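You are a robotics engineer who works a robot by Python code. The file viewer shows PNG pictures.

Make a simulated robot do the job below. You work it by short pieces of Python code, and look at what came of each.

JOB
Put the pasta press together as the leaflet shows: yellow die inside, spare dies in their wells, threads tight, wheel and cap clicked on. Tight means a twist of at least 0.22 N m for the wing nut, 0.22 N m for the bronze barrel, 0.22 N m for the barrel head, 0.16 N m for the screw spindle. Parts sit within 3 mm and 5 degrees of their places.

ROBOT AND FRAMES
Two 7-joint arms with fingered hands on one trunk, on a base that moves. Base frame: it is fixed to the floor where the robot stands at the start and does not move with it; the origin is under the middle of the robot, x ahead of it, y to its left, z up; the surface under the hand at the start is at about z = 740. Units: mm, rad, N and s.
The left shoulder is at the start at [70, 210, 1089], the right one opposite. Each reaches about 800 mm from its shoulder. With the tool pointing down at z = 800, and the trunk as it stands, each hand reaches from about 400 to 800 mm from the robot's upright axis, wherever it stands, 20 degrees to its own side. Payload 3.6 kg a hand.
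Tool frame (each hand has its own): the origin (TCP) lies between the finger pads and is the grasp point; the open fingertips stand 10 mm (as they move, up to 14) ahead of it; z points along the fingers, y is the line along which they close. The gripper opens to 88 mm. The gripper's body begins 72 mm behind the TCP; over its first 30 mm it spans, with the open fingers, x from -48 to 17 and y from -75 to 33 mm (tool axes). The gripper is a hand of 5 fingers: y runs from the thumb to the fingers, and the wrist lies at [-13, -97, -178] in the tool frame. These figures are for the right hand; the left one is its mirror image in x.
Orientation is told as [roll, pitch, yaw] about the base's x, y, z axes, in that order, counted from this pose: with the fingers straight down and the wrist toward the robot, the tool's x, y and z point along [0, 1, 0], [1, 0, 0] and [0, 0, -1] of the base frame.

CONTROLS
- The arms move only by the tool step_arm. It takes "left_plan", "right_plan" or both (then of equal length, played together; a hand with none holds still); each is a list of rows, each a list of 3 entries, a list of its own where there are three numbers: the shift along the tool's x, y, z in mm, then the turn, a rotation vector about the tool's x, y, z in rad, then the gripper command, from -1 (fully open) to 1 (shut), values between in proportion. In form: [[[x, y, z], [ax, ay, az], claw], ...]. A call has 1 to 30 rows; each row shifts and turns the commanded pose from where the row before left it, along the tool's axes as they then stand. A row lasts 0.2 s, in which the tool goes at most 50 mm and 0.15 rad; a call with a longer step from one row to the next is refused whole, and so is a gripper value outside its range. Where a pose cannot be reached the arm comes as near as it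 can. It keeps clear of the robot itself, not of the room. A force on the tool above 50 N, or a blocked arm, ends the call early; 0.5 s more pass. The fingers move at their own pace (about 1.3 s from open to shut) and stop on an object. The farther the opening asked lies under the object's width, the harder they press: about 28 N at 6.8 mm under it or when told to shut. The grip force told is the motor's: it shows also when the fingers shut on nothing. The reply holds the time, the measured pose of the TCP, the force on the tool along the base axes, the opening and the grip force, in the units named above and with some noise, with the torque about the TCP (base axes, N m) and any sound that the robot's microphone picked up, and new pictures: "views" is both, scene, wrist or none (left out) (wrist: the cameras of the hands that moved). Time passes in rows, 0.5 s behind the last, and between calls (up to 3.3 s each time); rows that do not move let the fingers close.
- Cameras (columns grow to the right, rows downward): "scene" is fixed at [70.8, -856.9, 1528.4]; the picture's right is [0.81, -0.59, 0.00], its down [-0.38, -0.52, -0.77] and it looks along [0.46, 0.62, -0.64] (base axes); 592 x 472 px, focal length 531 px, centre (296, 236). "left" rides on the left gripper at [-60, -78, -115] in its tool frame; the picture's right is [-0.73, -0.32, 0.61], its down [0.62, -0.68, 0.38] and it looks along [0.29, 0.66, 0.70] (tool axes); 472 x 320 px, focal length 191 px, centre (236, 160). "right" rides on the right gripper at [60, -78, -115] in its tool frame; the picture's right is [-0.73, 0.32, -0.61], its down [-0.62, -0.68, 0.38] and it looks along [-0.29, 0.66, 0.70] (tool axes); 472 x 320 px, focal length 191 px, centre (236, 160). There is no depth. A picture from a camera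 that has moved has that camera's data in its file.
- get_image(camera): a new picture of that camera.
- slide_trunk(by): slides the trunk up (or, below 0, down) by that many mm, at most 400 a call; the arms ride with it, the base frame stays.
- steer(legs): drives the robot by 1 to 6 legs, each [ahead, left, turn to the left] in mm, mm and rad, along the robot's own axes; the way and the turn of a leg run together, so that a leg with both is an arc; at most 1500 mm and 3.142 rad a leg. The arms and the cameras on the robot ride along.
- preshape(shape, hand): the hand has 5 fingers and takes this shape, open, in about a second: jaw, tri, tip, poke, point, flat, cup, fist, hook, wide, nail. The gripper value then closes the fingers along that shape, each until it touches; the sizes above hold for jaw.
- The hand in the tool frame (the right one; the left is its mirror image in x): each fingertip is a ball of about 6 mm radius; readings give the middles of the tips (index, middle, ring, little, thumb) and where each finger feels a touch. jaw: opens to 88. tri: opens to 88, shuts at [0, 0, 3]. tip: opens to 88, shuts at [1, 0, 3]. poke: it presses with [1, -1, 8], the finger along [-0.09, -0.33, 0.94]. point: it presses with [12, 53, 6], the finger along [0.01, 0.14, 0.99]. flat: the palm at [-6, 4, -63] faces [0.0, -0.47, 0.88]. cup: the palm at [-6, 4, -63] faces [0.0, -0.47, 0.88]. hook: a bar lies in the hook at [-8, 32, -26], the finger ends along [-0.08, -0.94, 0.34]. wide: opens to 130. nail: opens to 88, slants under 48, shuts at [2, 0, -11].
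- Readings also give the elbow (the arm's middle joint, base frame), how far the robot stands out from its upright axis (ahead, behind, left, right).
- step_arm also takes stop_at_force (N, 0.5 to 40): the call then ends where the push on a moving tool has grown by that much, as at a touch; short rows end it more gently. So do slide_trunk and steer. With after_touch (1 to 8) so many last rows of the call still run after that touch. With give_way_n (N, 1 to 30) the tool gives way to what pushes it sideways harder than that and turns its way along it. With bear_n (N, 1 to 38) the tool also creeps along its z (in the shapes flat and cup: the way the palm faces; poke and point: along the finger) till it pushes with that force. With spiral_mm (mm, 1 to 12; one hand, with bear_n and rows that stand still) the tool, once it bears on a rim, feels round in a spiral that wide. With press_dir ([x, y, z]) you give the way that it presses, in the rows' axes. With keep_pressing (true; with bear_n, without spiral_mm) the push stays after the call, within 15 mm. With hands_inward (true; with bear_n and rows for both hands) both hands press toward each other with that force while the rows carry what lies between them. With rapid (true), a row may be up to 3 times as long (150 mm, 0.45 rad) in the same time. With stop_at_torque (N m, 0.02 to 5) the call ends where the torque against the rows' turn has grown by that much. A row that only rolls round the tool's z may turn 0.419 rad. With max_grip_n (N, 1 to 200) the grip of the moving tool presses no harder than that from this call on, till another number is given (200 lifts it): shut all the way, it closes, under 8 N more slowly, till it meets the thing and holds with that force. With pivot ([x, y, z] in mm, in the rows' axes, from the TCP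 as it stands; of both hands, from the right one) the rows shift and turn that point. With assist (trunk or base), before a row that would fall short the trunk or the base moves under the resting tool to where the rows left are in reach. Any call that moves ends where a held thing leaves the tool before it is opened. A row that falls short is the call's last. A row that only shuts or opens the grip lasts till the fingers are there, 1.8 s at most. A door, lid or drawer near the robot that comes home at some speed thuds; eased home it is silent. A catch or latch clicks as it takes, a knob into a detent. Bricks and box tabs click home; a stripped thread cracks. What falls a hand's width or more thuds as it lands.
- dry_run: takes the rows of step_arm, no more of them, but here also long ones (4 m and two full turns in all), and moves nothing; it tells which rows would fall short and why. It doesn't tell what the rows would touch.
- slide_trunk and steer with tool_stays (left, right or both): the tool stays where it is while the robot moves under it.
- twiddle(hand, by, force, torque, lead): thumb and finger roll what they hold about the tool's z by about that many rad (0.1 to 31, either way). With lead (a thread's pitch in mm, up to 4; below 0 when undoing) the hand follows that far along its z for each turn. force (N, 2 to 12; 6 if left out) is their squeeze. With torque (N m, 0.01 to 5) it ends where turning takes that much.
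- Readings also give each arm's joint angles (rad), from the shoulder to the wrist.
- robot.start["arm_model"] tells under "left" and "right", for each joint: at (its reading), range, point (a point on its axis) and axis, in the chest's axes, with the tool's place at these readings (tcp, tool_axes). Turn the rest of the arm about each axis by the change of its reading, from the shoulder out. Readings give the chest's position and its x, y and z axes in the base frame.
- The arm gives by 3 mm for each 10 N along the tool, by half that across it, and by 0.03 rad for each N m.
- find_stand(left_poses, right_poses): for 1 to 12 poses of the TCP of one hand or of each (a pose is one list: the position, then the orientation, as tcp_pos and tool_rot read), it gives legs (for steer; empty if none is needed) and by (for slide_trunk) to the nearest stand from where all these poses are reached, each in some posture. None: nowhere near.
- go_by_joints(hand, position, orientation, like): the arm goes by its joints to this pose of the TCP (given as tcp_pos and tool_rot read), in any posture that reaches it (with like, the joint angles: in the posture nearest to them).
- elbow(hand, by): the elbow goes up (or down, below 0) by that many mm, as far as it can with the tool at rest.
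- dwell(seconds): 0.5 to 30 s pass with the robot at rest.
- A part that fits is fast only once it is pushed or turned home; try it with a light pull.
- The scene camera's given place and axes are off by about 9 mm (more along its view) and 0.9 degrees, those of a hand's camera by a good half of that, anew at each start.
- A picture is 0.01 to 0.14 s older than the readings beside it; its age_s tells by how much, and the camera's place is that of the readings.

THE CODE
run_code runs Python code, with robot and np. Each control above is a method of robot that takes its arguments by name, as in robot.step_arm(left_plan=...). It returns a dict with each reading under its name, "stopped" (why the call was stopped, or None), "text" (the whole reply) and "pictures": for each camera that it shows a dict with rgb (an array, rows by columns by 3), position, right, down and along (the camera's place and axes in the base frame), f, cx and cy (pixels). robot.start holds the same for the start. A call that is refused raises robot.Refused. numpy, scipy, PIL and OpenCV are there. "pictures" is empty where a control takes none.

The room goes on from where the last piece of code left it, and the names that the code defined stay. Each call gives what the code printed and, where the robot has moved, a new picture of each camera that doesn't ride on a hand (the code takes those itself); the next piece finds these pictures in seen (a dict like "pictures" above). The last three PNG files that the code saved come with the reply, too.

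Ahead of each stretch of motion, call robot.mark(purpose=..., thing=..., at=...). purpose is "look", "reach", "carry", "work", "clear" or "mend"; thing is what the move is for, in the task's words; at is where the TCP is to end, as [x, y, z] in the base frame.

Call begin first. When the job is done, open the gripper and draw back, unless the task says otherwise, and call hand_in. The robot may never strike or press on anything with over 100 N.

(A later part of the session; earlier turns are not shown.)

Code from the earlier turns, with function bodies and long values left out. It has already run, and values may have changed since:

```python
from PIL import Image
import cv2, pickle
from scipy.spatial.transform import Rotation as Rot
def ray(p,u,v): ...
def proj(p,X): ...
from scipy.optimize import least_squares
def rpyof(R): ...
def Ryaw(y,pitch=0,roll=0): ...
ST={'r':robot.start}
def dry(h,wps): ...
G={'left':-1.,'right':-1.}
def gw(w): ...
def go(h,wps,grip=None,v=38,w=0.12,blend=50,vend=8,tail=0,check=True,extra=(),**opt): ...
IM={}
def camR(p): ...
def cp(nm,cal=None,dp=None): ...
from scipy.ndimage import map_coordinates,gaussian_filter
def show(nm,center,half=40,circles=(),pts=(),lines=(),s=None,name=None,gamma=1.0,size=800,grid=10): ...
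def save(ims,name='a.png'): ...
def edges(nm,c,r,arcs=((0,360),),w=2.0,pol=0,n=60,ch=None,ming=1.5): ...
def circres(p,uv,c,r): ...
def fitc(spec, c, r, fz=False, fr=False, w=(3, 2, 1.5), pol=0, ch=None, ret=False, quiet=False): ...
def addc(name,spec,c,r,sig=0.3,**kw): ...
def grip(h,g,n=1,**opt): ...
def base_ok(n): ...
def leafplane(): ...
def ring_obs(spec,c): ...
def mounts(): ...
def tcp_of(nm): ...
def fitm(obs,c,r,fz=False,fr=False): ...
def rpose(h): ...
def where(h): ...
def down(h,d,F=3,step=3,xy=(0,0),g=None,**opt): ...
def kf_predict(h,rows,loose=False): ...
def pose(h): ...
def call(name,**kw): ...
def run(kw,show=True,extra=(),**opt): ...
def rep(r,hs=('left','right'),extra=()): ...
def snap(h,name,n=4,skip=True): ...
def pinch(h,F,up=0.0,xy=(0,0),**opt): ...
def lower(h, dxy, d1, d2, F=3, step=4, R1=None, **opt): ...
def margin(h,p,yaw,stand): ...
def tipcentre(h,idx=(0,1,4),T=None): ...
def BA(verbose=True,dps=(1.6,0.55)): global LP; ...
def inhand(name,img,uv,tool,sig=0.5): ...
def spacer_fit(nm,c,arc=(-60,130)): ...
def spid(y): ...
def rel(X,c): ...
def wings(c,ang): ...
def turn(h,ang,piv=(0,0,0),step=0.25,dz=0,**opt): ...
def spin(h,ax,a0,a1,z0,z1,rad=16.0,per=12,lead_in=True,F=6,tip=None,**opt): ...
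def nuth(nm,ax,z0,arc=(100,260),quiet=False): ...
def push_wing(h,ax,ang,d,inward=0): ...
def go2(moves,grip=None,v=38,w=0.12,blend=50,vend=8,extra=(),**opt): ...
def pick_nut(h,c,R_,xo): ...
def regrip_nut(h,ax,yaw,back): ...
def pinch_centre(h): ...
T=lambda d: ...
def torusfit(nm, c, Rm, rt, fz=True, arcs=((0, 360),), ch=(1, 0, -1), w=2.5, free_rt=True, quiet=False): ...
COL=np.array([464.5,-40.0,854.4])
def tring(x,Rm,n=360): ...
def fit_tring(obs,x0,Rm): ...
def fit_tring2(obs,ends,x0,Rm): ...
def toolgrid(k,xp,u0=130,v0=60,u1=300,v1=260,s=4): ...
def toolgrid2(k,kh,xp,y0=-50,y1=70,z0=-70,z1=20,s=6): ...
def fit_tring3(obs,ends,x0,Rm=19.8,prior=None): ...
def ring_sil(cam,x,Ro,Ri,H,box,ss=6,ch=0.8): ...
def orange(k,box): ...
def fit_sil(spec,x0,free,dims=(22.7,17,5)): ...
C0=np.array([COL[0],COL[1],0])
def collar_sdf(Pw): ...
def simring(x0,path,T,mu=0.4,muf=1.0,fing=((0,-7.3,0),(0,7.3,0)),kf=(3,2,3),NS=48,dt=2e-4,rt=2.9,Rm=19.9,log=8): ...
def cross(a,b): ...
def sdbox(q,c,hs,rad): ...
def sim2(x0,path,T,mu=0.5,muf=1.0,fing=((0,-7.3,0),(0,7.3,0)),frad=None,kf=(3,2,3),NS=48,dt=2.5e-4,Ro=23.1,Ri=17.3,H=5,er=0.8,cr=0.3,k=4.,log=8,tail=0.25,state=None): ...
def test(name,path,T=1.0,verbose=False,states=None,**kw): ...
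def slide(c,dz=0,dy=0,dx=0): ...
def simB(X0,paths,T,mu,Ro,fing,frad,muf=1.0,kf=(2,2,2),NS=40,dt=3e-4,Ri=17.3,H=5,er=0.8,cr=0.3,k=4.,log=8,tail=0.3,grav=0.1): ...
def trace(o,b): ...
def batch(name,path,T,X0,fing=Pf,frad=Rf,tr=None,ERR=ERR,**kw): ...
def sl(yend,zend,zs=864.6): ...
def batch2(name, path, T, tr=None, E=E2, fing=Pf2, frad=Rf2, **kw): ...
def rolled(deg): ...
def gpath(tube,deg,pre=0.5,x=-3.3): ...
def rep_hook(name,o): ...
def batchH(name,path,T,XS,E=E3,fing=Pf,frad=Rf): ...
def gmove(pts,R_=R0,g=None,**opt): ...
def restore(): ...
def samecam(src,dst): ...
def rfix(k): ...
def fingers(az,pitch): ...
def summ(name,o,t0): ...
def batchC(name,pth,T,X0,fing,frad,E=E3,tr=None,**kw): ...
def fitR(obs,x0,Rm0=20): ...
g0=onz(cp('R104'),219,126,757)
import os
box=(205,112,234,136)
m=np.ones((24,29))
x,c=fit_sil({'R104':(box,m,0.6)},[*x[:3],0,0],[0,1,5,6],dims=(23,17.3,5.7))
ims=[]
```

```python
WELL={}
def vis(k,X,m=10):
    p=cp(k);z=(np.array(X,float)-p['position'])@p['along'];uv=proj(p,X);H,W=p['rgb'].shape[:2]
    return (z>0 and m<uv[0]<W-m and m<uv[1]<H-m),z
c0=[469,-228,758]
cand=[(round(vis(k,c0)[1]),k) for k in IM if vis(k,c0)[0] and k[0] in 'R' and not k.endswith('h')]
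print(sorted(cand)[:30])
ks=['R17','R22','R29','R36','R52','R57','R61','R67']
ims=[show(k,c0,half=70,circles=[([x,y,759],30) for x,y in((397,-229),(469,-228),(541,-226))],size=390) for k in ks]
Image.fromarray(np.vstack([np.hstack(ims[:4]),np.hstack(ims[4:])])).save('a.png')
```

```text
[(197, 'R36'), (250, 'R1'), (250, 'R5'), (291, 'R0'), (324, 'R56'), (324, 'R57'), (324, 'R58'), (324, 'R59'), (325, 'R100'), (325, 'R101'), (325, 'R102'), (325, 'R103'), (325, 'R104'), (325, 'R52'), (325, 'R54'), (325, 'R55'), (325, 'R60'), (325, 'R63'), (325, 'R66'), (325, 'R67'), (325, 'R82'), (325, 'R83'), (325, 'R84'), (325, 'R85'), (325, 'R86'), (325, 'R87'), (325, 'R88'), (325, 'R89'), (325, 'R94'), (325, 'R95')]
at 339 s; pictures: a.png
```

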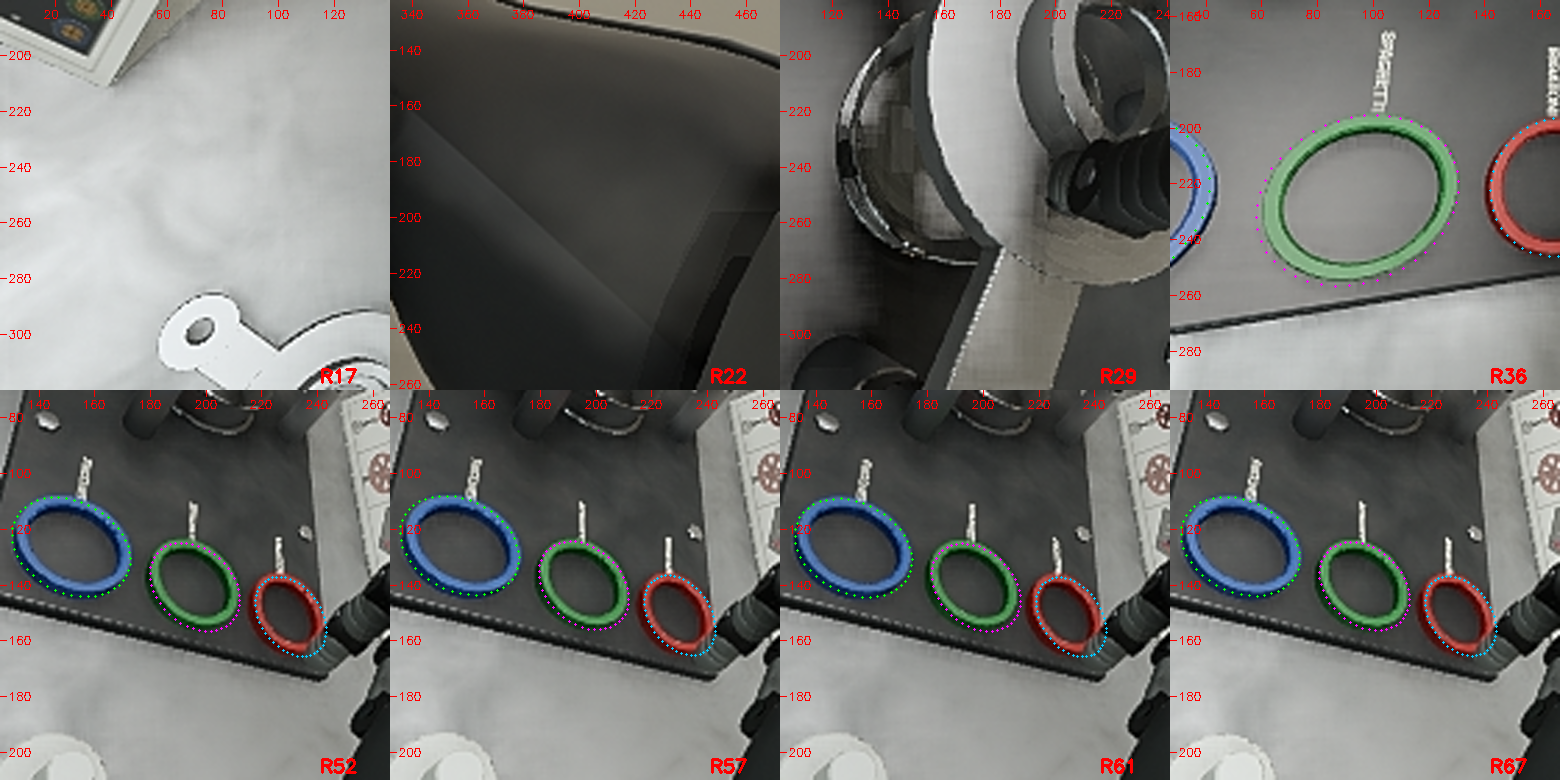

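```python
for nm,c0 in [('blue',(398,-228)),('green',(469,-226.5)),('red',(540,-225))]:
    spec={'R104':None,'R67':None}
    if nm=='green':spec['R36']=None
    if nm=='red':spec={'R104':((30,270),),'R67':((30,270),),'R36':((100,250),)}
    xo=fitc(spec,[*c0,759],29,w=(1.5,1.2,1),pol=-1);xi=fitc(spec,xo[:3],24,w=(1.5,1.2,1),pol=1);WELL[nm]=(xo,xi)
ims=[]
for k,nm in (('R36','green'),('R104','green'),('R104','red')):
    xo,xi=WELL[nm];ims.append(show(k,xo[:3],half=40 if k=='R36' else 22,circles=[(xo[:3],xo[3]),(xi[:3],xi[3]),([*xo[:2],752],xo[3])],size=520))
save(ims,'a.png')
```

```text
circle [ 351.15 -406.44 1005.59    0.57] n 116 med 0.11
circle [ 355.92 -402.55 1006.04   14.74] n 4 med 0.0
circle [ 468.28 -226.52  760.23   29.07] n 143 med 0.14
circle [ 468.16 -226.55  759.16   23.89] n 148 med 0.17
circle [ 538.8  -224.54  759.64   29.27] n 79 med 0.13
circle [ 538.   -225.32  759.8    23.54] n 102 med 0.2
at 339 s; pictures: a.png
```

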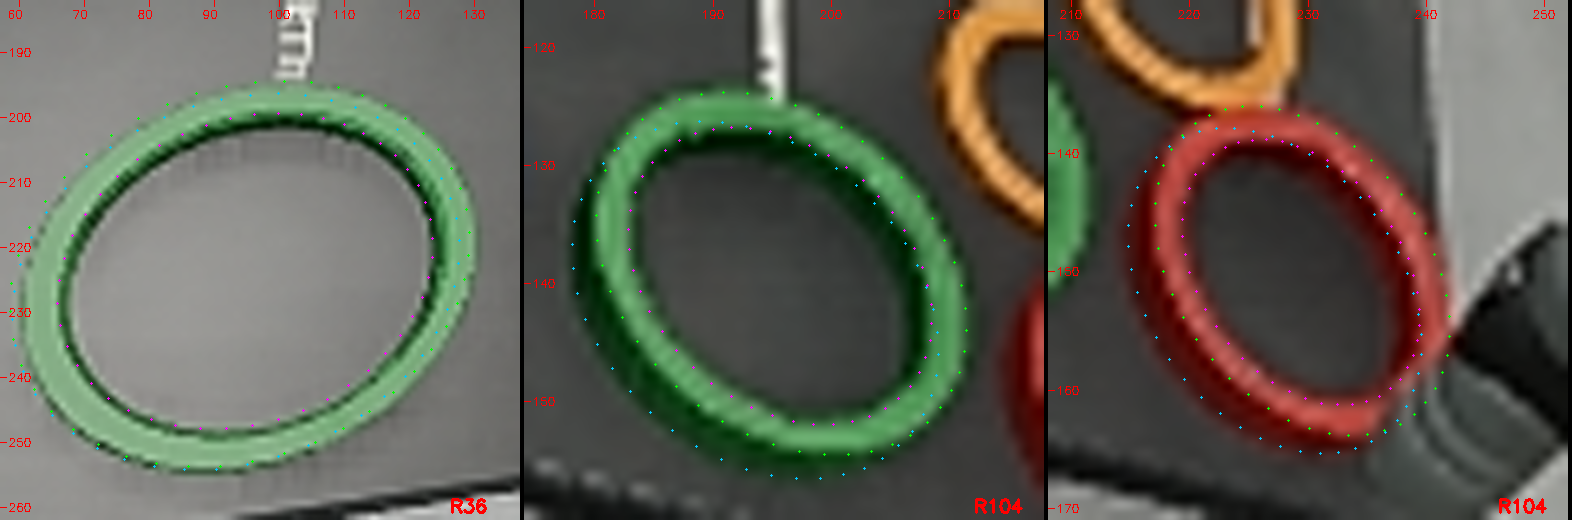

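```python
WELL={'blue':np.array([398.0,-228.1,760]),'green':np.array([468.2,-226.5,760]),'red':np.array([538.4,-224.9,760])}
xo=fitc({'R104':None},[516,-177,757.5],23,fz=True,w=(1.5,1.2,1),pol=-1);xi=fitc({'R104':None},xo[:3],17.5,fz=True,w=(1.5,1.2,1),pol=1)
print(np.linalg.norm(xo[:2]-WELL['red'][:2]))
save([show('R104',xo[:3],half=16,circles=[(xo[:3],xo[3]),(xi[:3],xi[3])],size=700)],'a.png')
stand=(40.5,-39.2,0,1087)
for p,y in [((516,-176,762),0.6),((503.3,-225.7,765),0.1),((464.5,-40,868),0.1),((464.5,-40,868),0.6)]:
    print(p,y,margin('right',p,y,stand))
print(dry('right',[((516,-176,790),Ryaw(0.6)),((516,-176,762),Ryaw(0.6)),((503.3,-225.7,765),Ryaw(0.1)),((500,-200,885),Ryaw(0.1)),((464.5,-40,868),Ryaw(0.1))])['text'])
print(dry('left',[((530,85,900),Ryaw(-1.57))])['text'])
```

```text
circle [ 517.09 -176.36  757.5    22.98] n 59 med 0.11
circle [ 516.71 -176.9   757.5    16.75] n 58 med 0.11
53.01475671426989
(516, -176, 762) 0.6 2.02/0.95
(503.3, -225.7, 765) 0.1 2.16/1.12
(464.5, -40, 868) 0.1 2.20/1.18
(464.5, -40, 868) 0.6 2.21/1.12
every row is in reach
right fingertips at the last pose, as now bent (base frame): [[500.0, -36.0, 864.0], [462.0, -47.0, 908.0], [460.0, -61.0, 914.0], [460.0, -70.0, 919.0], [427.0, -43.0, 866.0]]
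every row is in reach
left fingertips at the last pose, as now bent (base frame): [[523.0, 83.0, 897.0], [537.0, 82.0, 898.0], [551.0, 90.0, 953.0], [561.0, 90.0, 958.0], [530.0, 90.0, 899.0]]
at 339 s; pictures: scene, a.png
```

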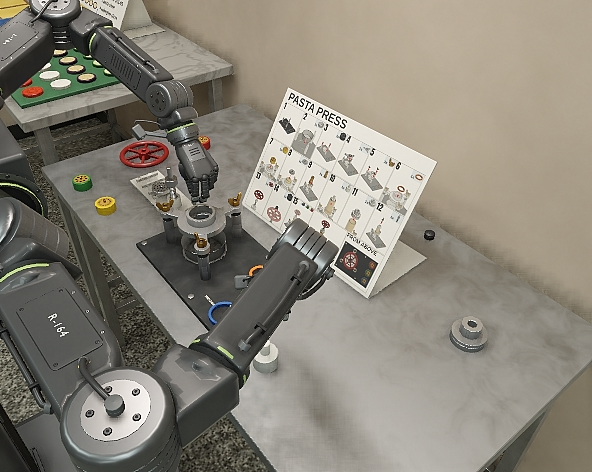

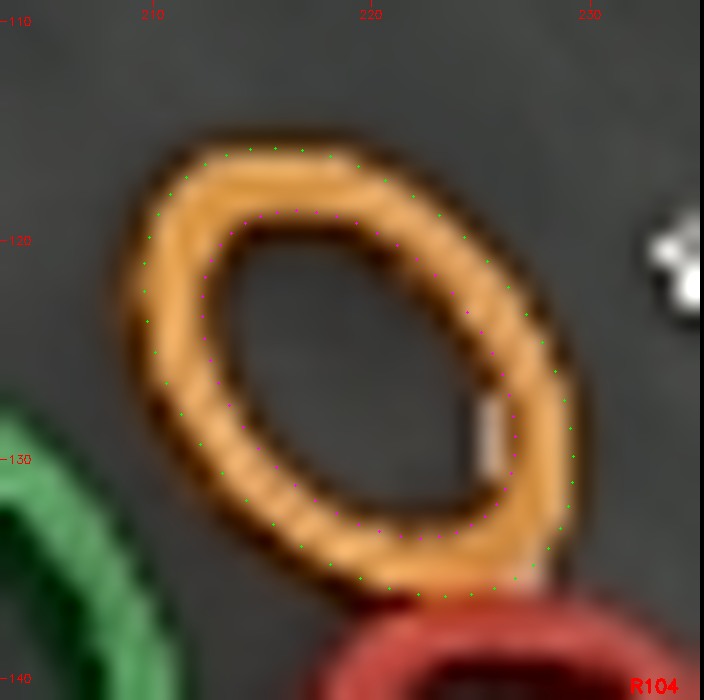

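```python
GK=np.array([517,-176.6,757.6])
robot.mark(purpose='mend',thing='gasket',at=[517,-176.6,763])
r=call('preshape',shape='tri',hand='right');G['right']=-1
r=go2({'right':[((505,-200,850),Ryaw(0.65)),((517,-176.6,778),Ryaw(0.6))],'left':[((505,85,893),Ryaw(-1.35))]},grip={'right':gw(55)},extra=('fingertips',))
snap('right','R105',5);snap('left','L105',5)
xo=fitc({'R105':None},GK,23,fz=True,w=(3,2,1.2),pol=-1)
Image.fromarray(cv2.resize(IM['R105']['rgb'].astype(np.uint8),None,fx=2.5,fy=2.5,interpolation=cv2.INTER_CUBIC)).save('b.png')
save([show('R105',GK,half=50,circles=[(GK,23),(GK,17.3)],size=780),show('L105',C0+[0,0,856] if C0[2]<1 else C0,half=50,size=780)],'a.png');print(C0,COL)
```

```text
rows 11 t 343.4 stopped: None
  right [517.3, -175.0, 780.0] [-0.002, -0.003, 0.603] F [0.5, 0.5, -0.2] T [0.0, 0.01, 0.01] w 55.5 gf 0.0
  left [504.5, 85.4, 892.8] [0.002, -0.003, -1.354] F [-0.9, 0.2, -0.3] T [0.04, -0.01, 0.02] w 1.6 gf 5.0
   left_fingertips : [[-7.3, 2.2, 3.5], [7.3, 2.4, 2.1], [20.8, -5.1, -52.9], [30.6, -5.0, -58.0], [-0.8, -5.0, 0.9]]
   right_fingertips : [[7.8, 32.4, 3.9], [-7.3, 33.9, 3.8], [-21.3, -6.1, -46.4], [-29.8, -6.4, -50.8], [0.3, -33.6, 2.2]]
   left joints allow a turn about the tool's z of : [1.396, -0.349]
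   right joints allow a turn about the tool's z of : [2.443, -0.349]
circle [ 516.86 -174.65  757.6    22.62] n 59 med 0.11
[464.5 -40.    0. ] [464.5 -40.  854.4]
at 343 s; pictures: scene, b.png, a.png
```

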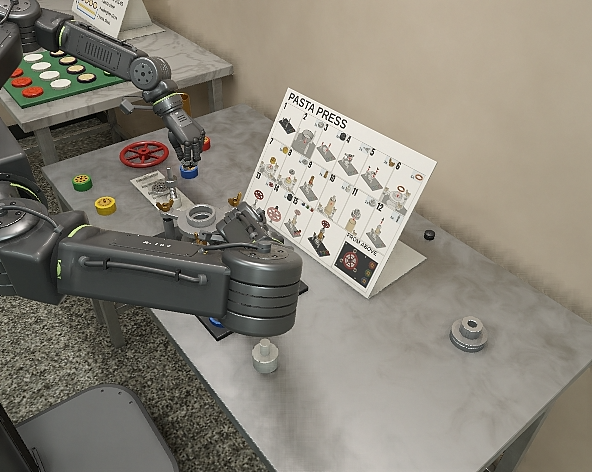

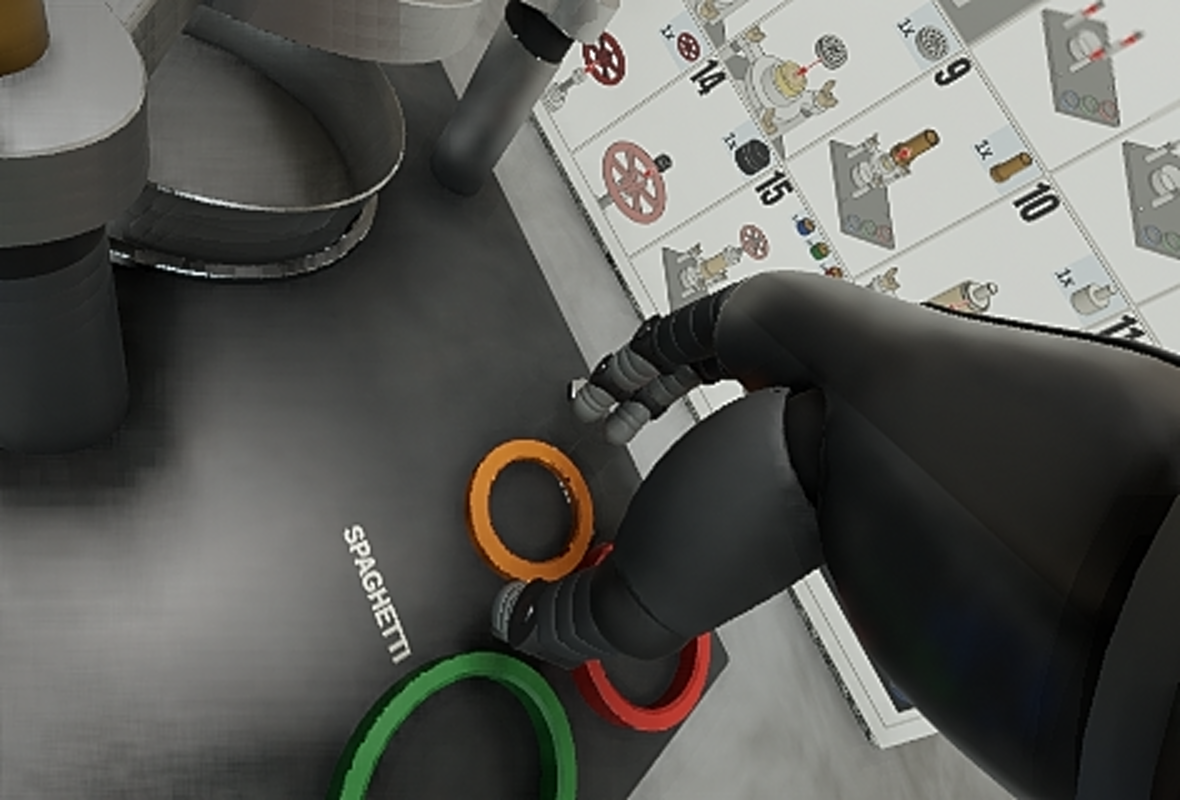

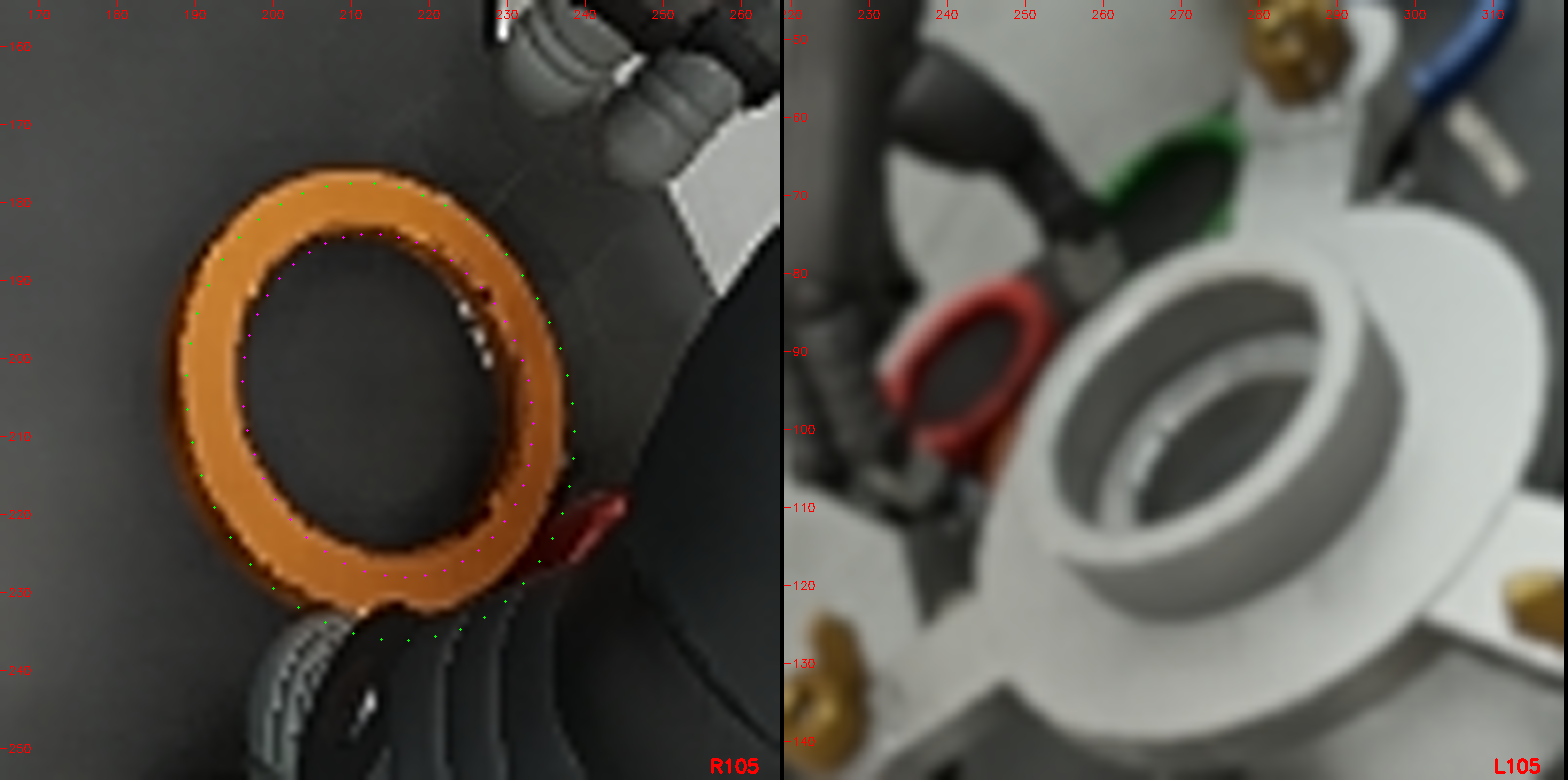

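```python
where('right')
xo=fitc({'R105':((-50,190),)},[516.9,-174.6,757.6],22.6,fz=True,w=(1.5,1.2),pol=-1,ch=(1,0,0));xi=fitc({'R105':None},xo[:3],17,fz=True,w=(1.5,1.2),pol=1,ch=(1,0,0))
xg=fitc({'R105':((-30,150),)},WELL['green'],29,fz=True,w=(3,1.5,1.2),pol=-1,ch=(0,1,0))
xt=fitc({'R105':((-50,190),),'R104':None},xo[:3],22.6,w=(1.5,1.2),pol=-1)
save([show('R105',xo[:3],half=34,circles=[(xo[:3],xo[3]),(xi[:3],xi[3]),([*xo[:2],752],xo[3]),([*xo[:2],752],xi[3])],size=1000,gamma=0.6)],'a.png')
p,R=pose('right');print('ring in tool',R.T@(xo[:3]-p))
```

```text
> right [ 517.46 -175.95  778.46] [ -1.6   -2.11 601.79]
circle [ 516.86 -174.7   757.6    22.65] n 40 med 0.09
circle [ 516.34 -174.81  757.6    16.64] n 57 med 0.13
circle [ 468.14 -227.02  760.     29.07] n 28 med 0.1
circle [ 518.17 -174.77  755.72   23.01] n 99 med 0.11
ring in tool [ 1.41  0.16 20.86]
at 343 s; pictures: a.png
```

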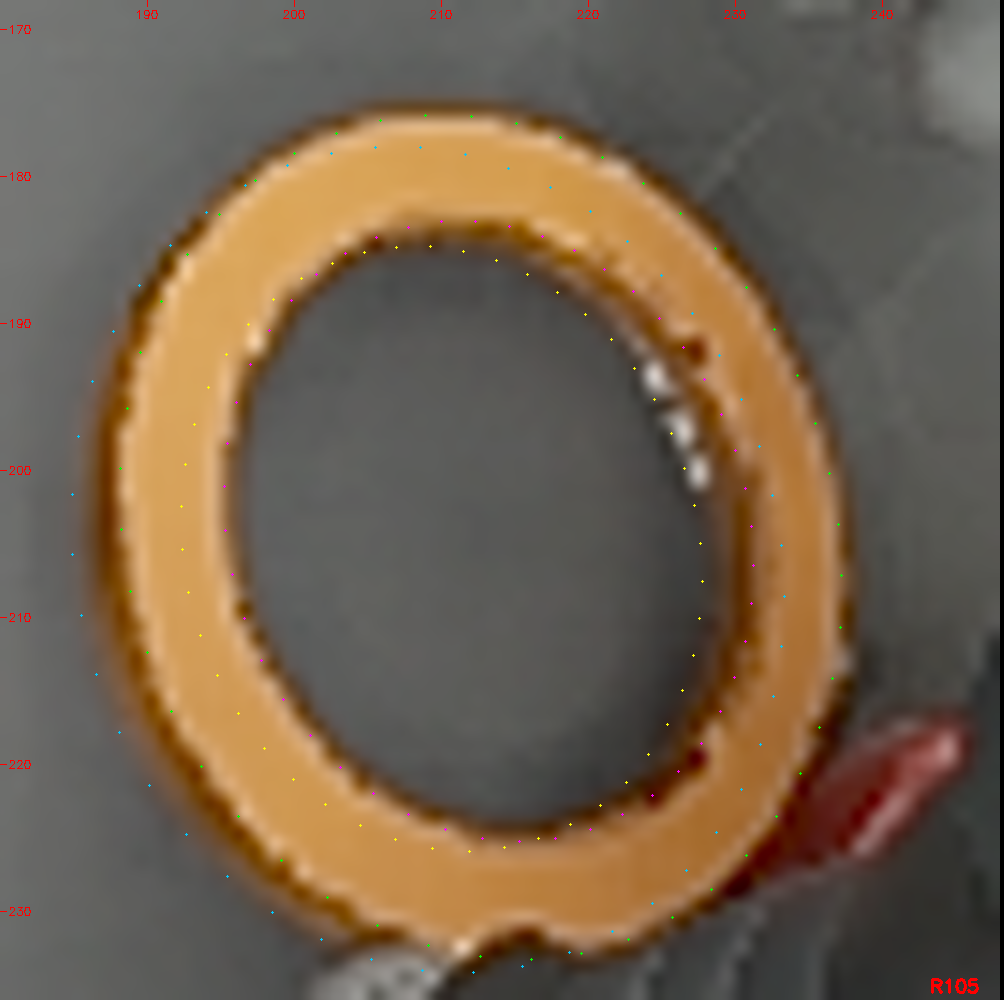

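```python
GK=np.array([518,-174.8,756])
r=call('preshape',shape='nail',hand='right');G['right']=-1;print(r['right_fingertips'],r['right_gripper_width'])
r=go('right',[((518,-174.8,774),Ryaw(0.55))],grip=gw(47.5),tail=3,extra=('fingertips',))
snap('right','R106',5);snap('left','L106',5)
save([show('R106',GK+[0,0,10],half=60,size=780,gamma=0.7),show('L106',GK+[0,0,30],half=30,size=780,gamma=0.7)],'a.png')
```

```text
[[-0.4, 49.0, 2.6], [-6.9, -3.2, -35.7], [-21.3, -6.1, -46.4], [-29.8, -6.4, -50.8], [1.1, -50.1, 1.1]] 77.2
rows 5 t 346.1 stopped: None
  right [516.9, -176.0, 774.9] [-0.001, -0.001, 0.546] F [-0.3, -0.1, 0.8] T [0.01, -0.02, 0.01] w 47.1 gf 0.1
   right_mean force : [-0.1, 0.29, -0.06]
   right_fingertips : [[-0.7, 28.5, -11.1], [-7.3, -4.0, -39.3], [-21.3, -6.1, -46.4], [-30.1, -7.1, -52.4], [0.3, -29.5, -10.8]]
   right joints allow a turn about the tool's z of : [2.443, -0.349]
at 346 s; pictures: scene, a.png
```

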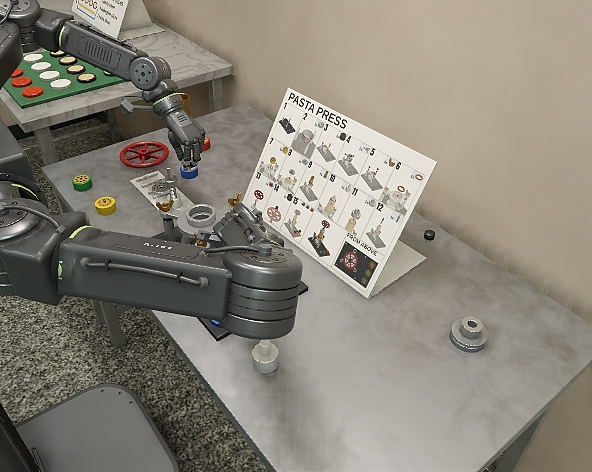

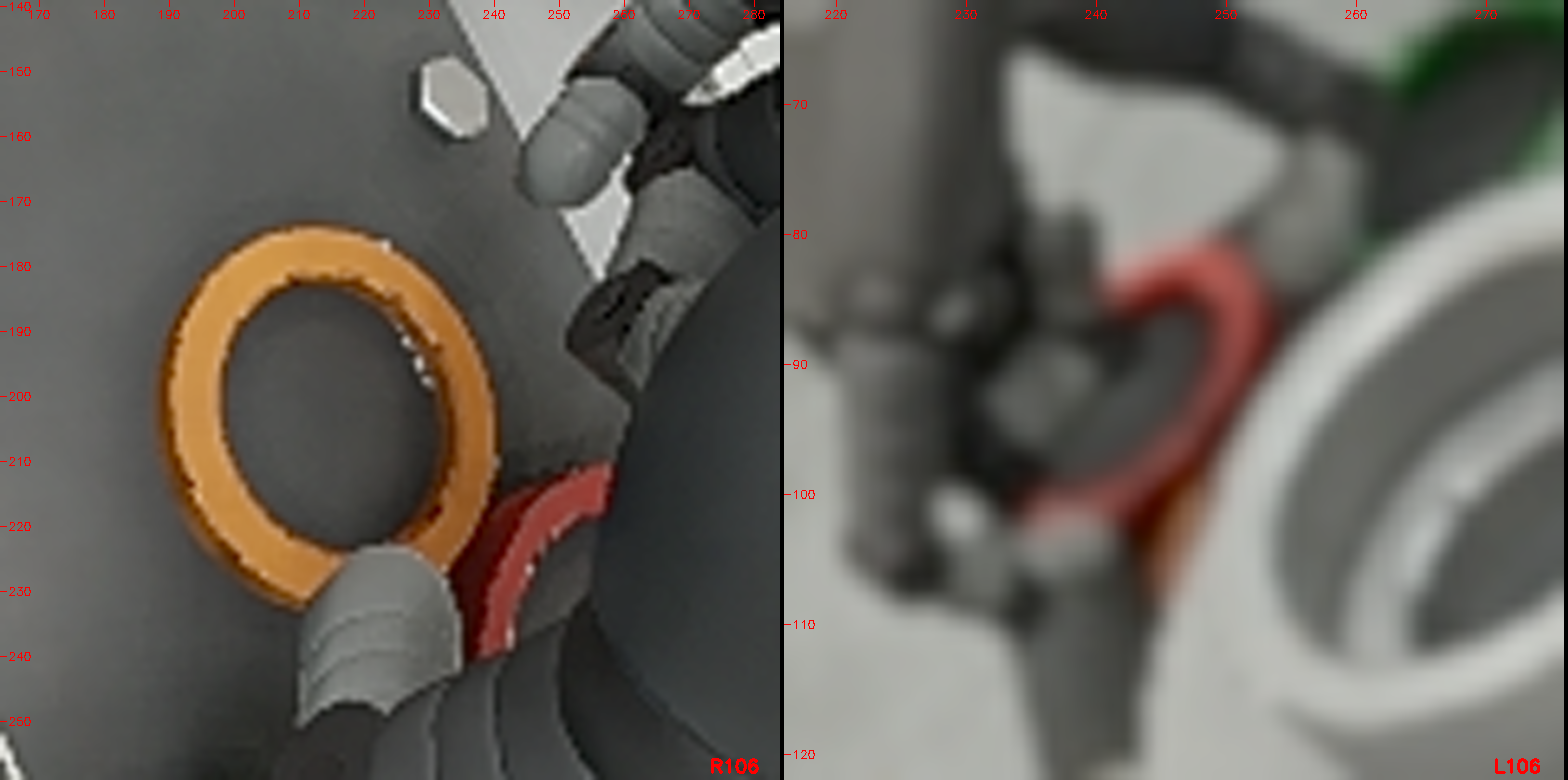

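```python
p,R=pose('right');Tt=np.array([[0,29,-11],[0.3,-29.5,-11]])
c=cp('R106')
def ball(cn,r,c):
    d=cn-c['position'];d/=np.linalg.norm(d);a=np.cross(d,[0,0,1]);a/=np.linalg.norm(a);b=np.cross(d,a);t=np.linspace(0,2*np.pi,24,endpoint=False)
    return cn+r*(np.cos(t)[:,None]*a+np.sin(t)[:,None]*b)
pts=[q for t in Tt for q in ball(p+R@t,6,c)]
im=show('R106',p+R@np.array([0,0,-11]),half=60,size=900,gamma=0.6,lines=[(p+R@np.array([0,-50,-11]),p+R@np.array([0,50,-11]))])
uv=proj(c,p+R@np.array([0,0,-11]));u0,v0=int(uv[0]-60),int(uv[1]-60)
for q in pts:cv2.circle(im,tuple(((proj(c,q)-[u0,v0])*7.5).astype(int).tolist()),1,(0,255,0),-1)
c2=cp('L106');im2=show('L106',p+R@np.array([0,0,-11]),half=24,size=660,gamma=0.8)
uv=proj(c2,p+R@np.array([0,0,-11]));u0,v0=int(uv[0]-24),int(uv[1]-24)
for t in Tt:
    for q in ball(p+R@t,6,c2):cv2.circle(im2,tuple(((proj(c2,q)-[u0,v0])*660/48).astype(int).tolist()),1,(0,255,0),-1)
save([im,im2],'a.png')
Image.fromarray(cv2.resize((255*(IM['R106']['rgb']/255.)**0.7).astype(np.uint8),None,fx=2.5,fy=2.5,interpolation=cv2.INTER_CUBIC)).save('b.png')
```

```text
at 346 s; pictures: a.png, b.png
```

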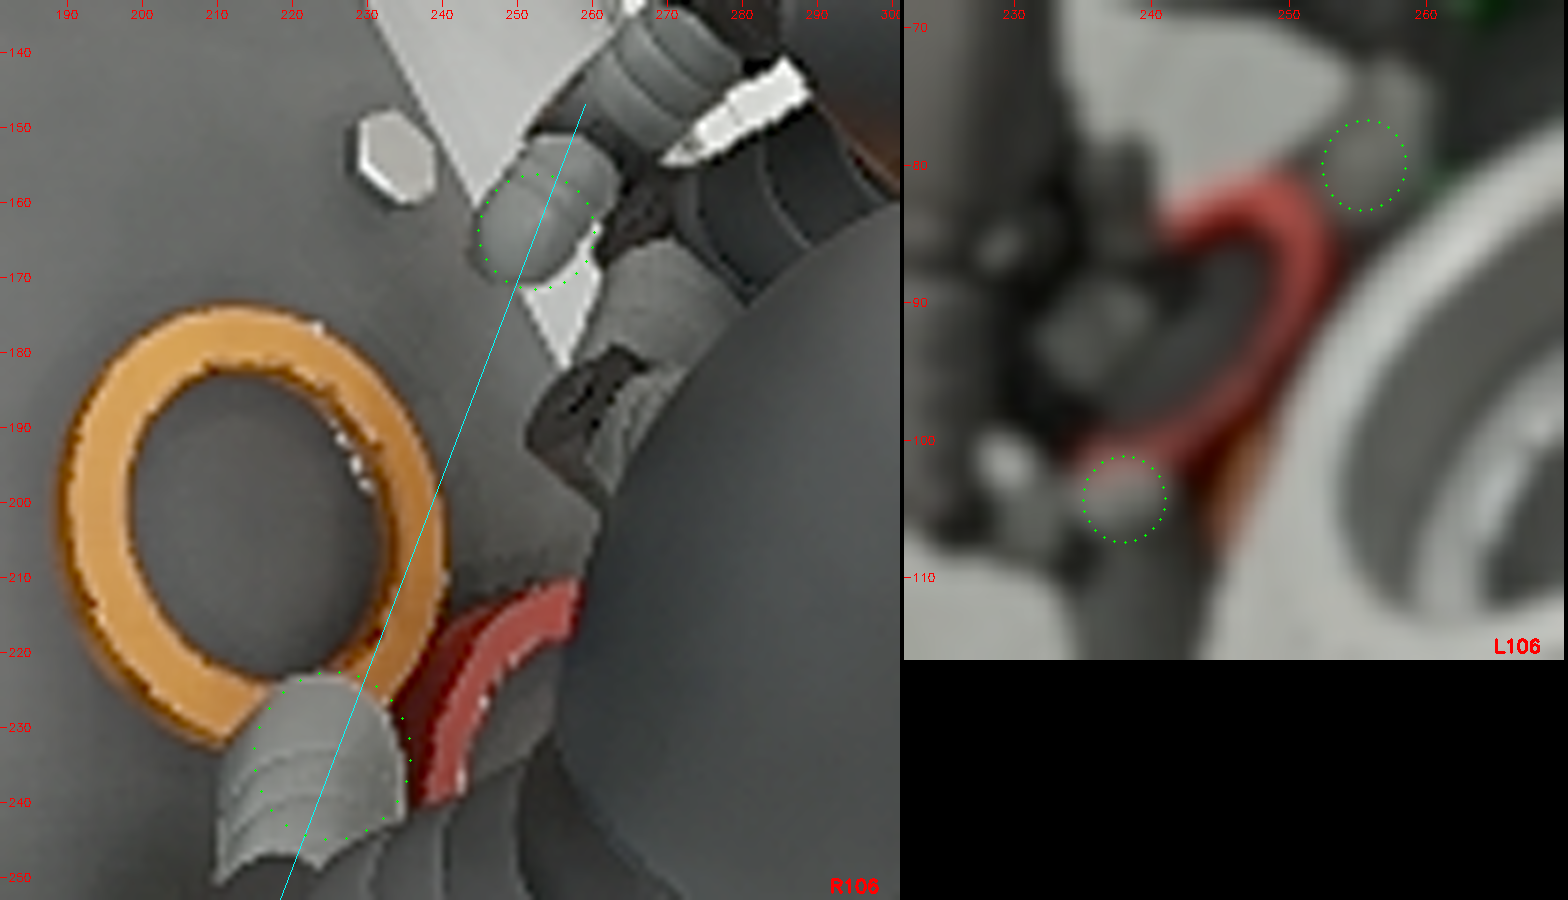

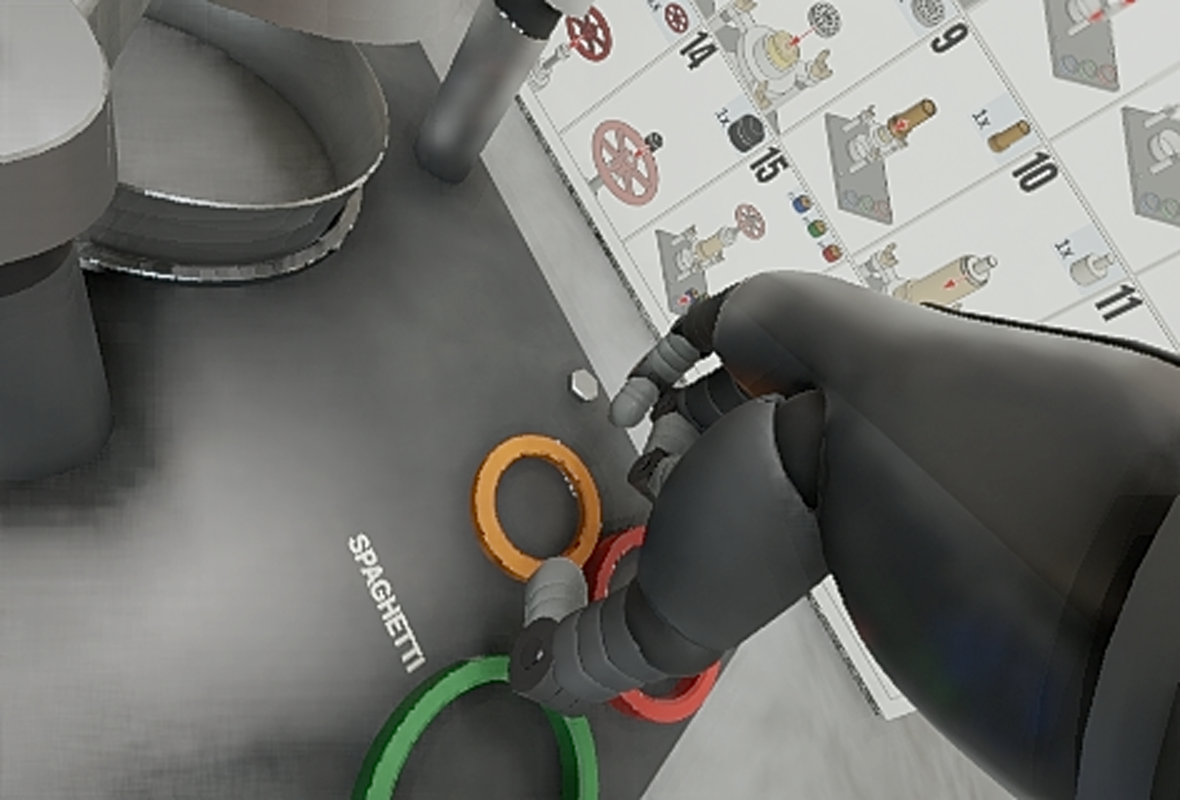

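```python
Rn=Ryaw(0.9);u=Rn[:,1]
Pw=GK+20*u
robot.mark(purpose='mend',thing='gasket',at=[float(Pw[0]),float(Pw[1]),749])
r=go('right',[((Pw[0],Pw[1],758),Rn)],grip=gw(17),tail=1,extra=('fingertips',))
snap('right','R107',5);p,R=where('right')
xo=fitc({'R107':((60,330),)},GK,23,fz=True,w=(2.5,1.5,1.2),pol=-1,ch=(1,0,0))
t=np.array(r['right_fingertips']);mid=(t[0]+t[4])/2;print('mid',mid,'ring centre in tool',R.T@(xo[:3]-p))
save([show('R107',GK+8*u,half=45,size=900,gamma=0.6,circles=[(xo[:3],xo[3]),(xo[:3],17)],pts=[np.r_[(p+R@t[0])[:2],756],np.r_[(p+R@t[4])[:2],756]])],'a.png')
```

```text
rows 7 t 347.8 stopped: None
  right [529.6, -161.2, 757.5] [0.003, 0.005, 0.894] F [-0.9, -0.4, -0.4] T [-0.02, -0.02, 0.01] w 18.2 gf 0.0
   right_fingertips : [[2.0, 15.0, -9.9], [-7.0, -3.6, -39.5], [-20.7, -5.8, -47.7], [-30.1, -7.1, -52.4], [2.6, -15.0, -10.8]]
   right joints allow a turn about the tool's z of : [2.793, 0.0]
  > right [ 530.48 -160.    757.84] [  0.97   2.51 897.53]
circle [ 517.53 -174.31  756.     23.  ] n 39 med 0.11
mid [  2.3    0.   -10.35] ring centre in tool [  1.19 -19.26   1.89]
at 348 s; pictures: scene, a.png
```

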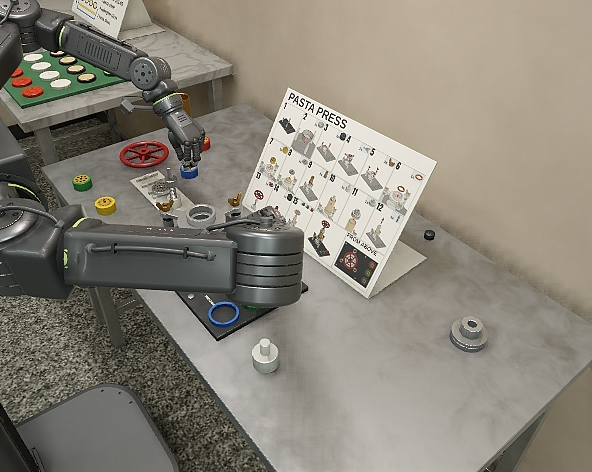

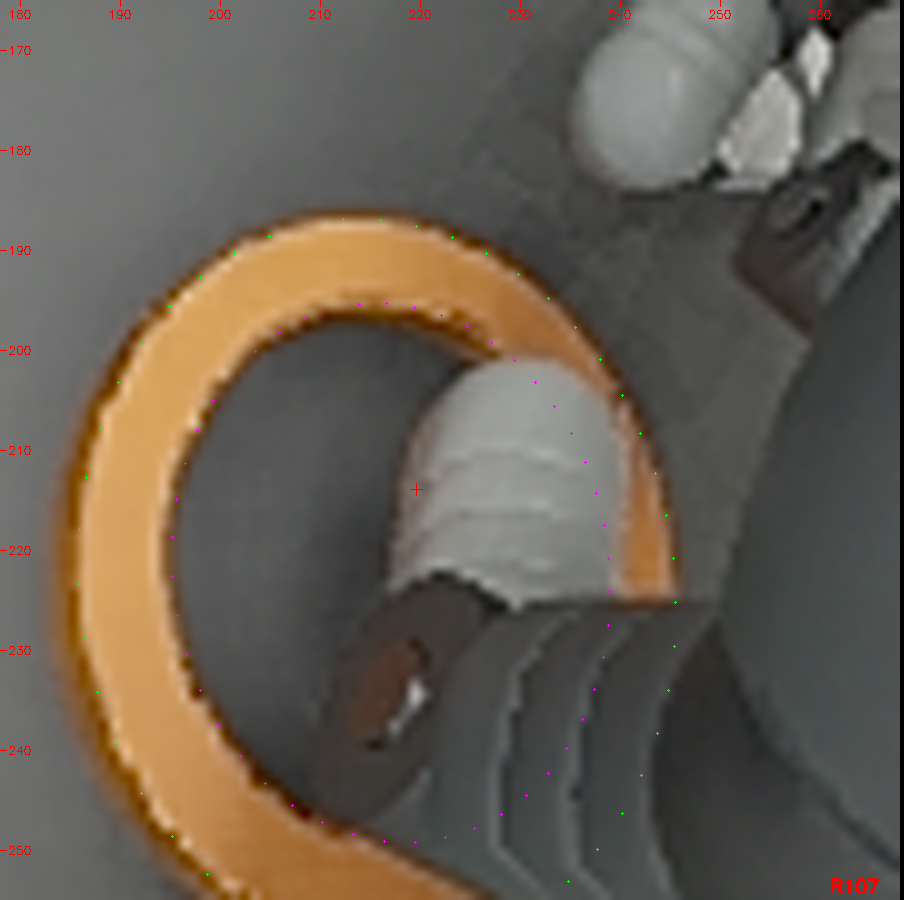

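```python
p,R=pose('right');d=R@np.array([-1.0,0.7,0])
r=down('right',14,F=2,step=3,xy=d[:2])
r=run({'right_plan':[[[0,0,0],[0,0,0],G['right']]]*2},bear_n=3)
r=run({'right_plan':[[[0,0,0],[0,0,0],1]]},bear_n=3,max_grip_n=5,extra=('fingertips',))
snap('right','R108',2)
r=run({'right_plan':[[[0,0,-7],[0,0,0],1]]*2},extra=('fingertips',))
snap('right','R109',4);p,R=where('right')
save([show('R108',GK+8*u,half=45,size=780,gamma=0.6),show('R109',GK+8*u+[0,0,10],half=45,size=780,gamma=0.6)],'a.png')
```

```text
rows 5 t 349.6 stopped: stopped in row 5 (right hand): the force on the tool changed by as much as was asked; the commanded pose now lies on the row's line, as far along as the tool got
  right [530.2, -158.9, 747.8] [0.003, 0.005, 0.894] F [-0.5, 0.7, 0.6] T [0.03, -0.02, 0.01] w 17.1 gf 0.1
   right_touch : [[5.2, 10.9, -3.9], None, None, None, None]
   right joints allow a turn about the tool's z of : [2.793, 0.0]
rows 2 t 350.3 stopped: None
  right [530.1, -159.0, 747.4] [0.003, 0.005, 0.894] F [0.6, 0.4, 2.0] T [0.04, -0.04, 0.0] w 17.3 gf 0.2
   right_mean force : [0.36, 0.48, 2.33]
   right_touch : [[4.9, 10.8, -5.3], None, None, None, None]
   right joints allow a turn about the tool's z of : [2.793, 0.0]
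rows 1 t 351.8 stopped: None
  right [529.4, -159.9, 748.1] [0.003, 0.005, 0.894] F [0.0, 0.8, 2.6] T [0.04, 0.01, 0.0] w 2.5 gf 5.1
   right_fingertips : [[3.9, 5.1, -10.4], [-6.3, -2.9, -42.7], [-20.3, -6.0, -49.6], [-29.8, -6.8, -54.9], [1.4, -9.4, -11.4]]
   right_touch : [[2.5, 3.8, -7.1], None, None, None, [1.4, -4.6, -7.4]]
   right joints allow a turn about the tool's z of : [2.793, 0.0]
rows 2 t 352.7 stopped: None
  right [530.0, -159.2, 759.6] [0.003, 0.007, 0.894] F [-0.5, 0.0, -0.4] T [0.04, 0.01, 0.03] w 0.3 gf 4.7
   right_fingertips : [[3.2, 4.9, -9.7], [-7.3, -3.2, -46.7], [-21.3, -6.2, -52.7], [-30.6, -4.4, -58.2], [1.7, -9.2, -10.8]]
   right_touch : [[1.0, 1.2, -6.6], None, None, None, [1.5, -4.8, -7.6]]
   right joints allow a turn about the tool's z of : [2.967, 0.0]
  > right [ 530.34 -159.36  760.3 ] [  2.78   5.54 894.84]
at 353 s; pictures: scene, a.png
```

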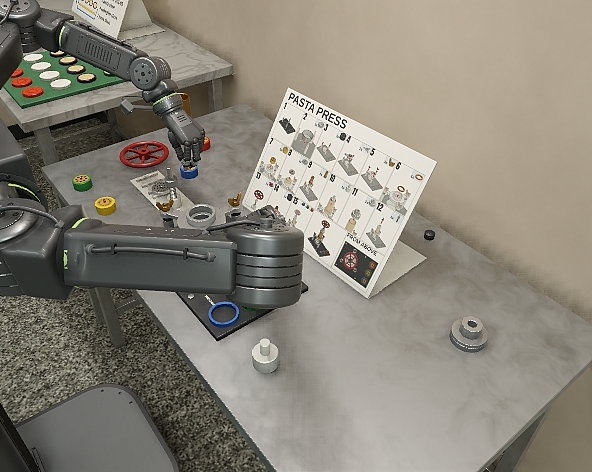

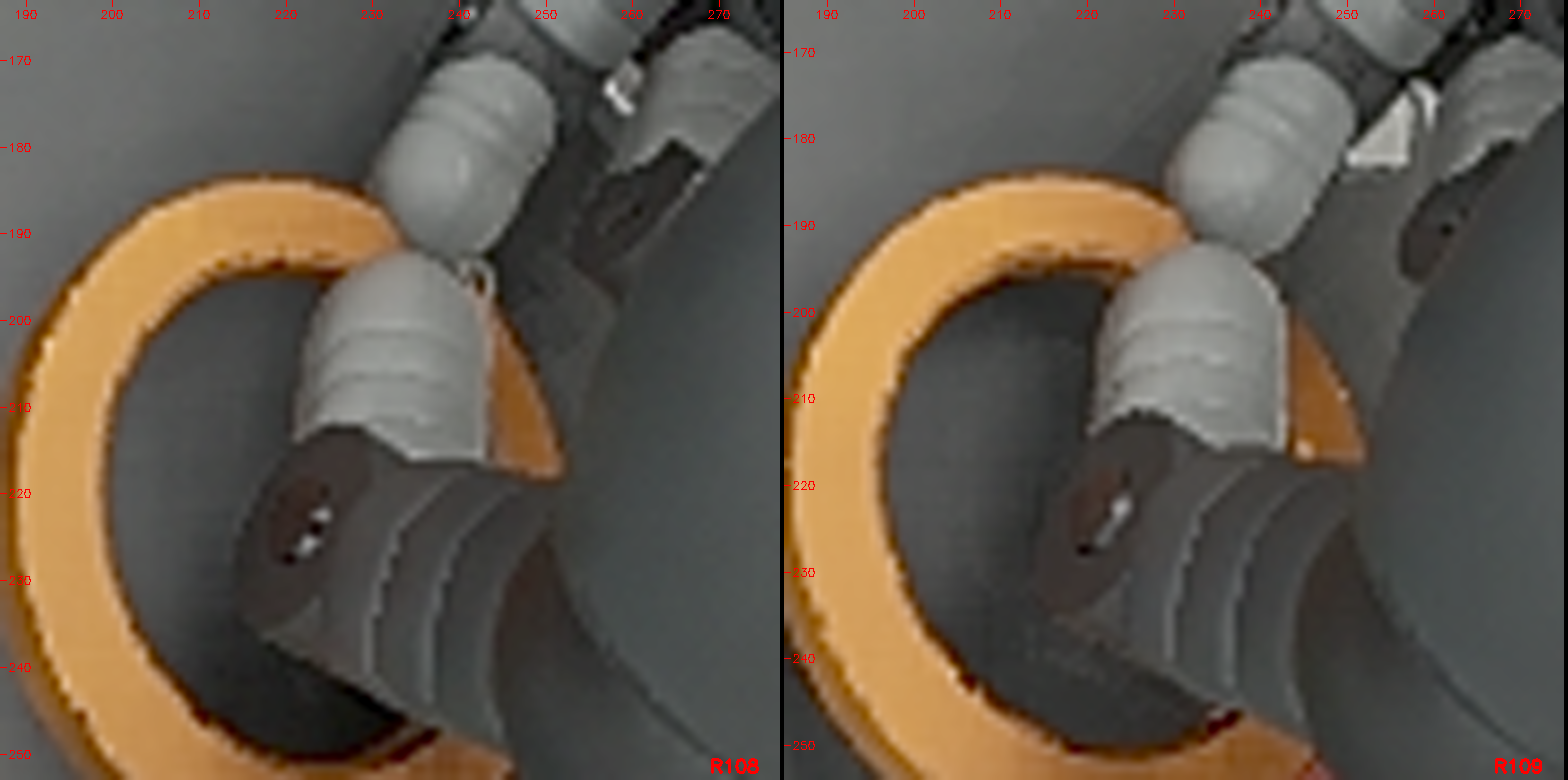

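```python
def circ3(x,r,a0,a1,n):
    a=np.radians(np.linspace(a0,a1,n));Rr=Rot.from_rotvec([x[3],x[4],0]).as_matrix()
    return x[:3]+(Rr@np.stack([r*np.cos(a),r*np.sin(a),0*a])).T
def edges3(nm,x,r,arcs,w,pol,ch,n=90,ming=2):
    p=cp(nm);g=p['rgb'].astype(float)@np.array(ch,float);out=[];ts=np.arange(-w,w+.01,.1)
    for a0,a1 in arcs:
        m=max(4,int(n*(a1-a0)/360));uv=proj(p,circ3(x,r,a0,a1,m));tg=proj(p,circ3(x,r,a0+.5,a1+.5,m))-uv
        nr=np.stack([tg[:,1],-tg[:,0]],1);nr/=np.linalg.norm(nr,axis=1,keepdims=True);nr*=np.sign(((uv-proj(p,x[:3]))*nr).sum(1))[:,None]
        for q,nn in zip(uv,nr):
            f=lambda t:map_coordinates(g,[q[1]+nn[1]*t-.5,q[0]+nn[0]*t-.5],order=1)
            d=gaussian_filter(pol*(f(ts+.7)-f(ts-.7)),3,mode='nearest');i=d.argmax()
            if 0<i<len(ts)-1 and d[i]>ming:out.append(q+nn*ts[i])
    return np.array(out).reshape(-1,2)
def fit3(spec,x0,free=(0,1,2,3,4),ws=(3,2,1.3),ch=(1,0,0),zprior=None,quiet=False):
    # spec: list of (img, radius, arcs, polarity); a tilted circle
    x=np.array(x0,float);free=list(free)
    for w in ws:
        E=[edges3(k,x,r,a,w,pol,ch) for k,r,a,pol in spec]
        def f(y):
            xx=x.copy();xx[free]=y;o=[];n=Rot.from_rotvec([xx[3],xx[4],0]).apply([0,0,1])
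            for (k,r,a,pol),e in zip(spec,E):
                c=cp(k);D=np.array([ray(c,*q)[1] for q in e]);t=((xx[:3]-c['position'])@n)/(D@n);X=c['position']+D*t[:,None]
                o.append((np.linalg.norm(X-xx[:3],axis=1)-r)*c['f']/t*0.8)
            if zprior:o.append([(xx[2]-zprior[0])/zprior[1]*0.3])
            return np.concatenate(o)
        s=least_squares(f,x[free],loss='cauchy',f_scale=0.3,x_scale=np.array([1,1,1,.05,.05])[free]);x[free]=s.x
    if not quiet:print('ring',x[:3],'tilt deg',np.degrees(x[3:5]),'n',len(s.fun),'med',np.median(abs(s.fun)).round(2))
    return x
snap('right','R110',4);p,R=pose('right')
x0=np.r_[p+R@np.array([2,-21.5,-8]),0,0]
for k in('R109','R110'):
    x=fit3([(k,23,((65,270),),-1),(k,17,((75,250),),1)],x0);print('in tool',R.T@(x[:3]-p))
XR=x
save([show('R110',x[:3],half=50,size=900,gamma=0.6,pts=list(circ3(x,23,0,345,24)))],'a.png')
```

```text
ring [ 512.89 -174.28  769.25] tilt deg [-6.1  -1.57] n 88 med 0.17
in tool [  4.31 -22.61  -8.81]
ring [ 512.89 -174.27  769.28] tilt deg [-6.2  -1.71] n 88 med 0.16
in tool [  4.31 -22.6   -8.84]
at 353 s; pictures: a.png
```

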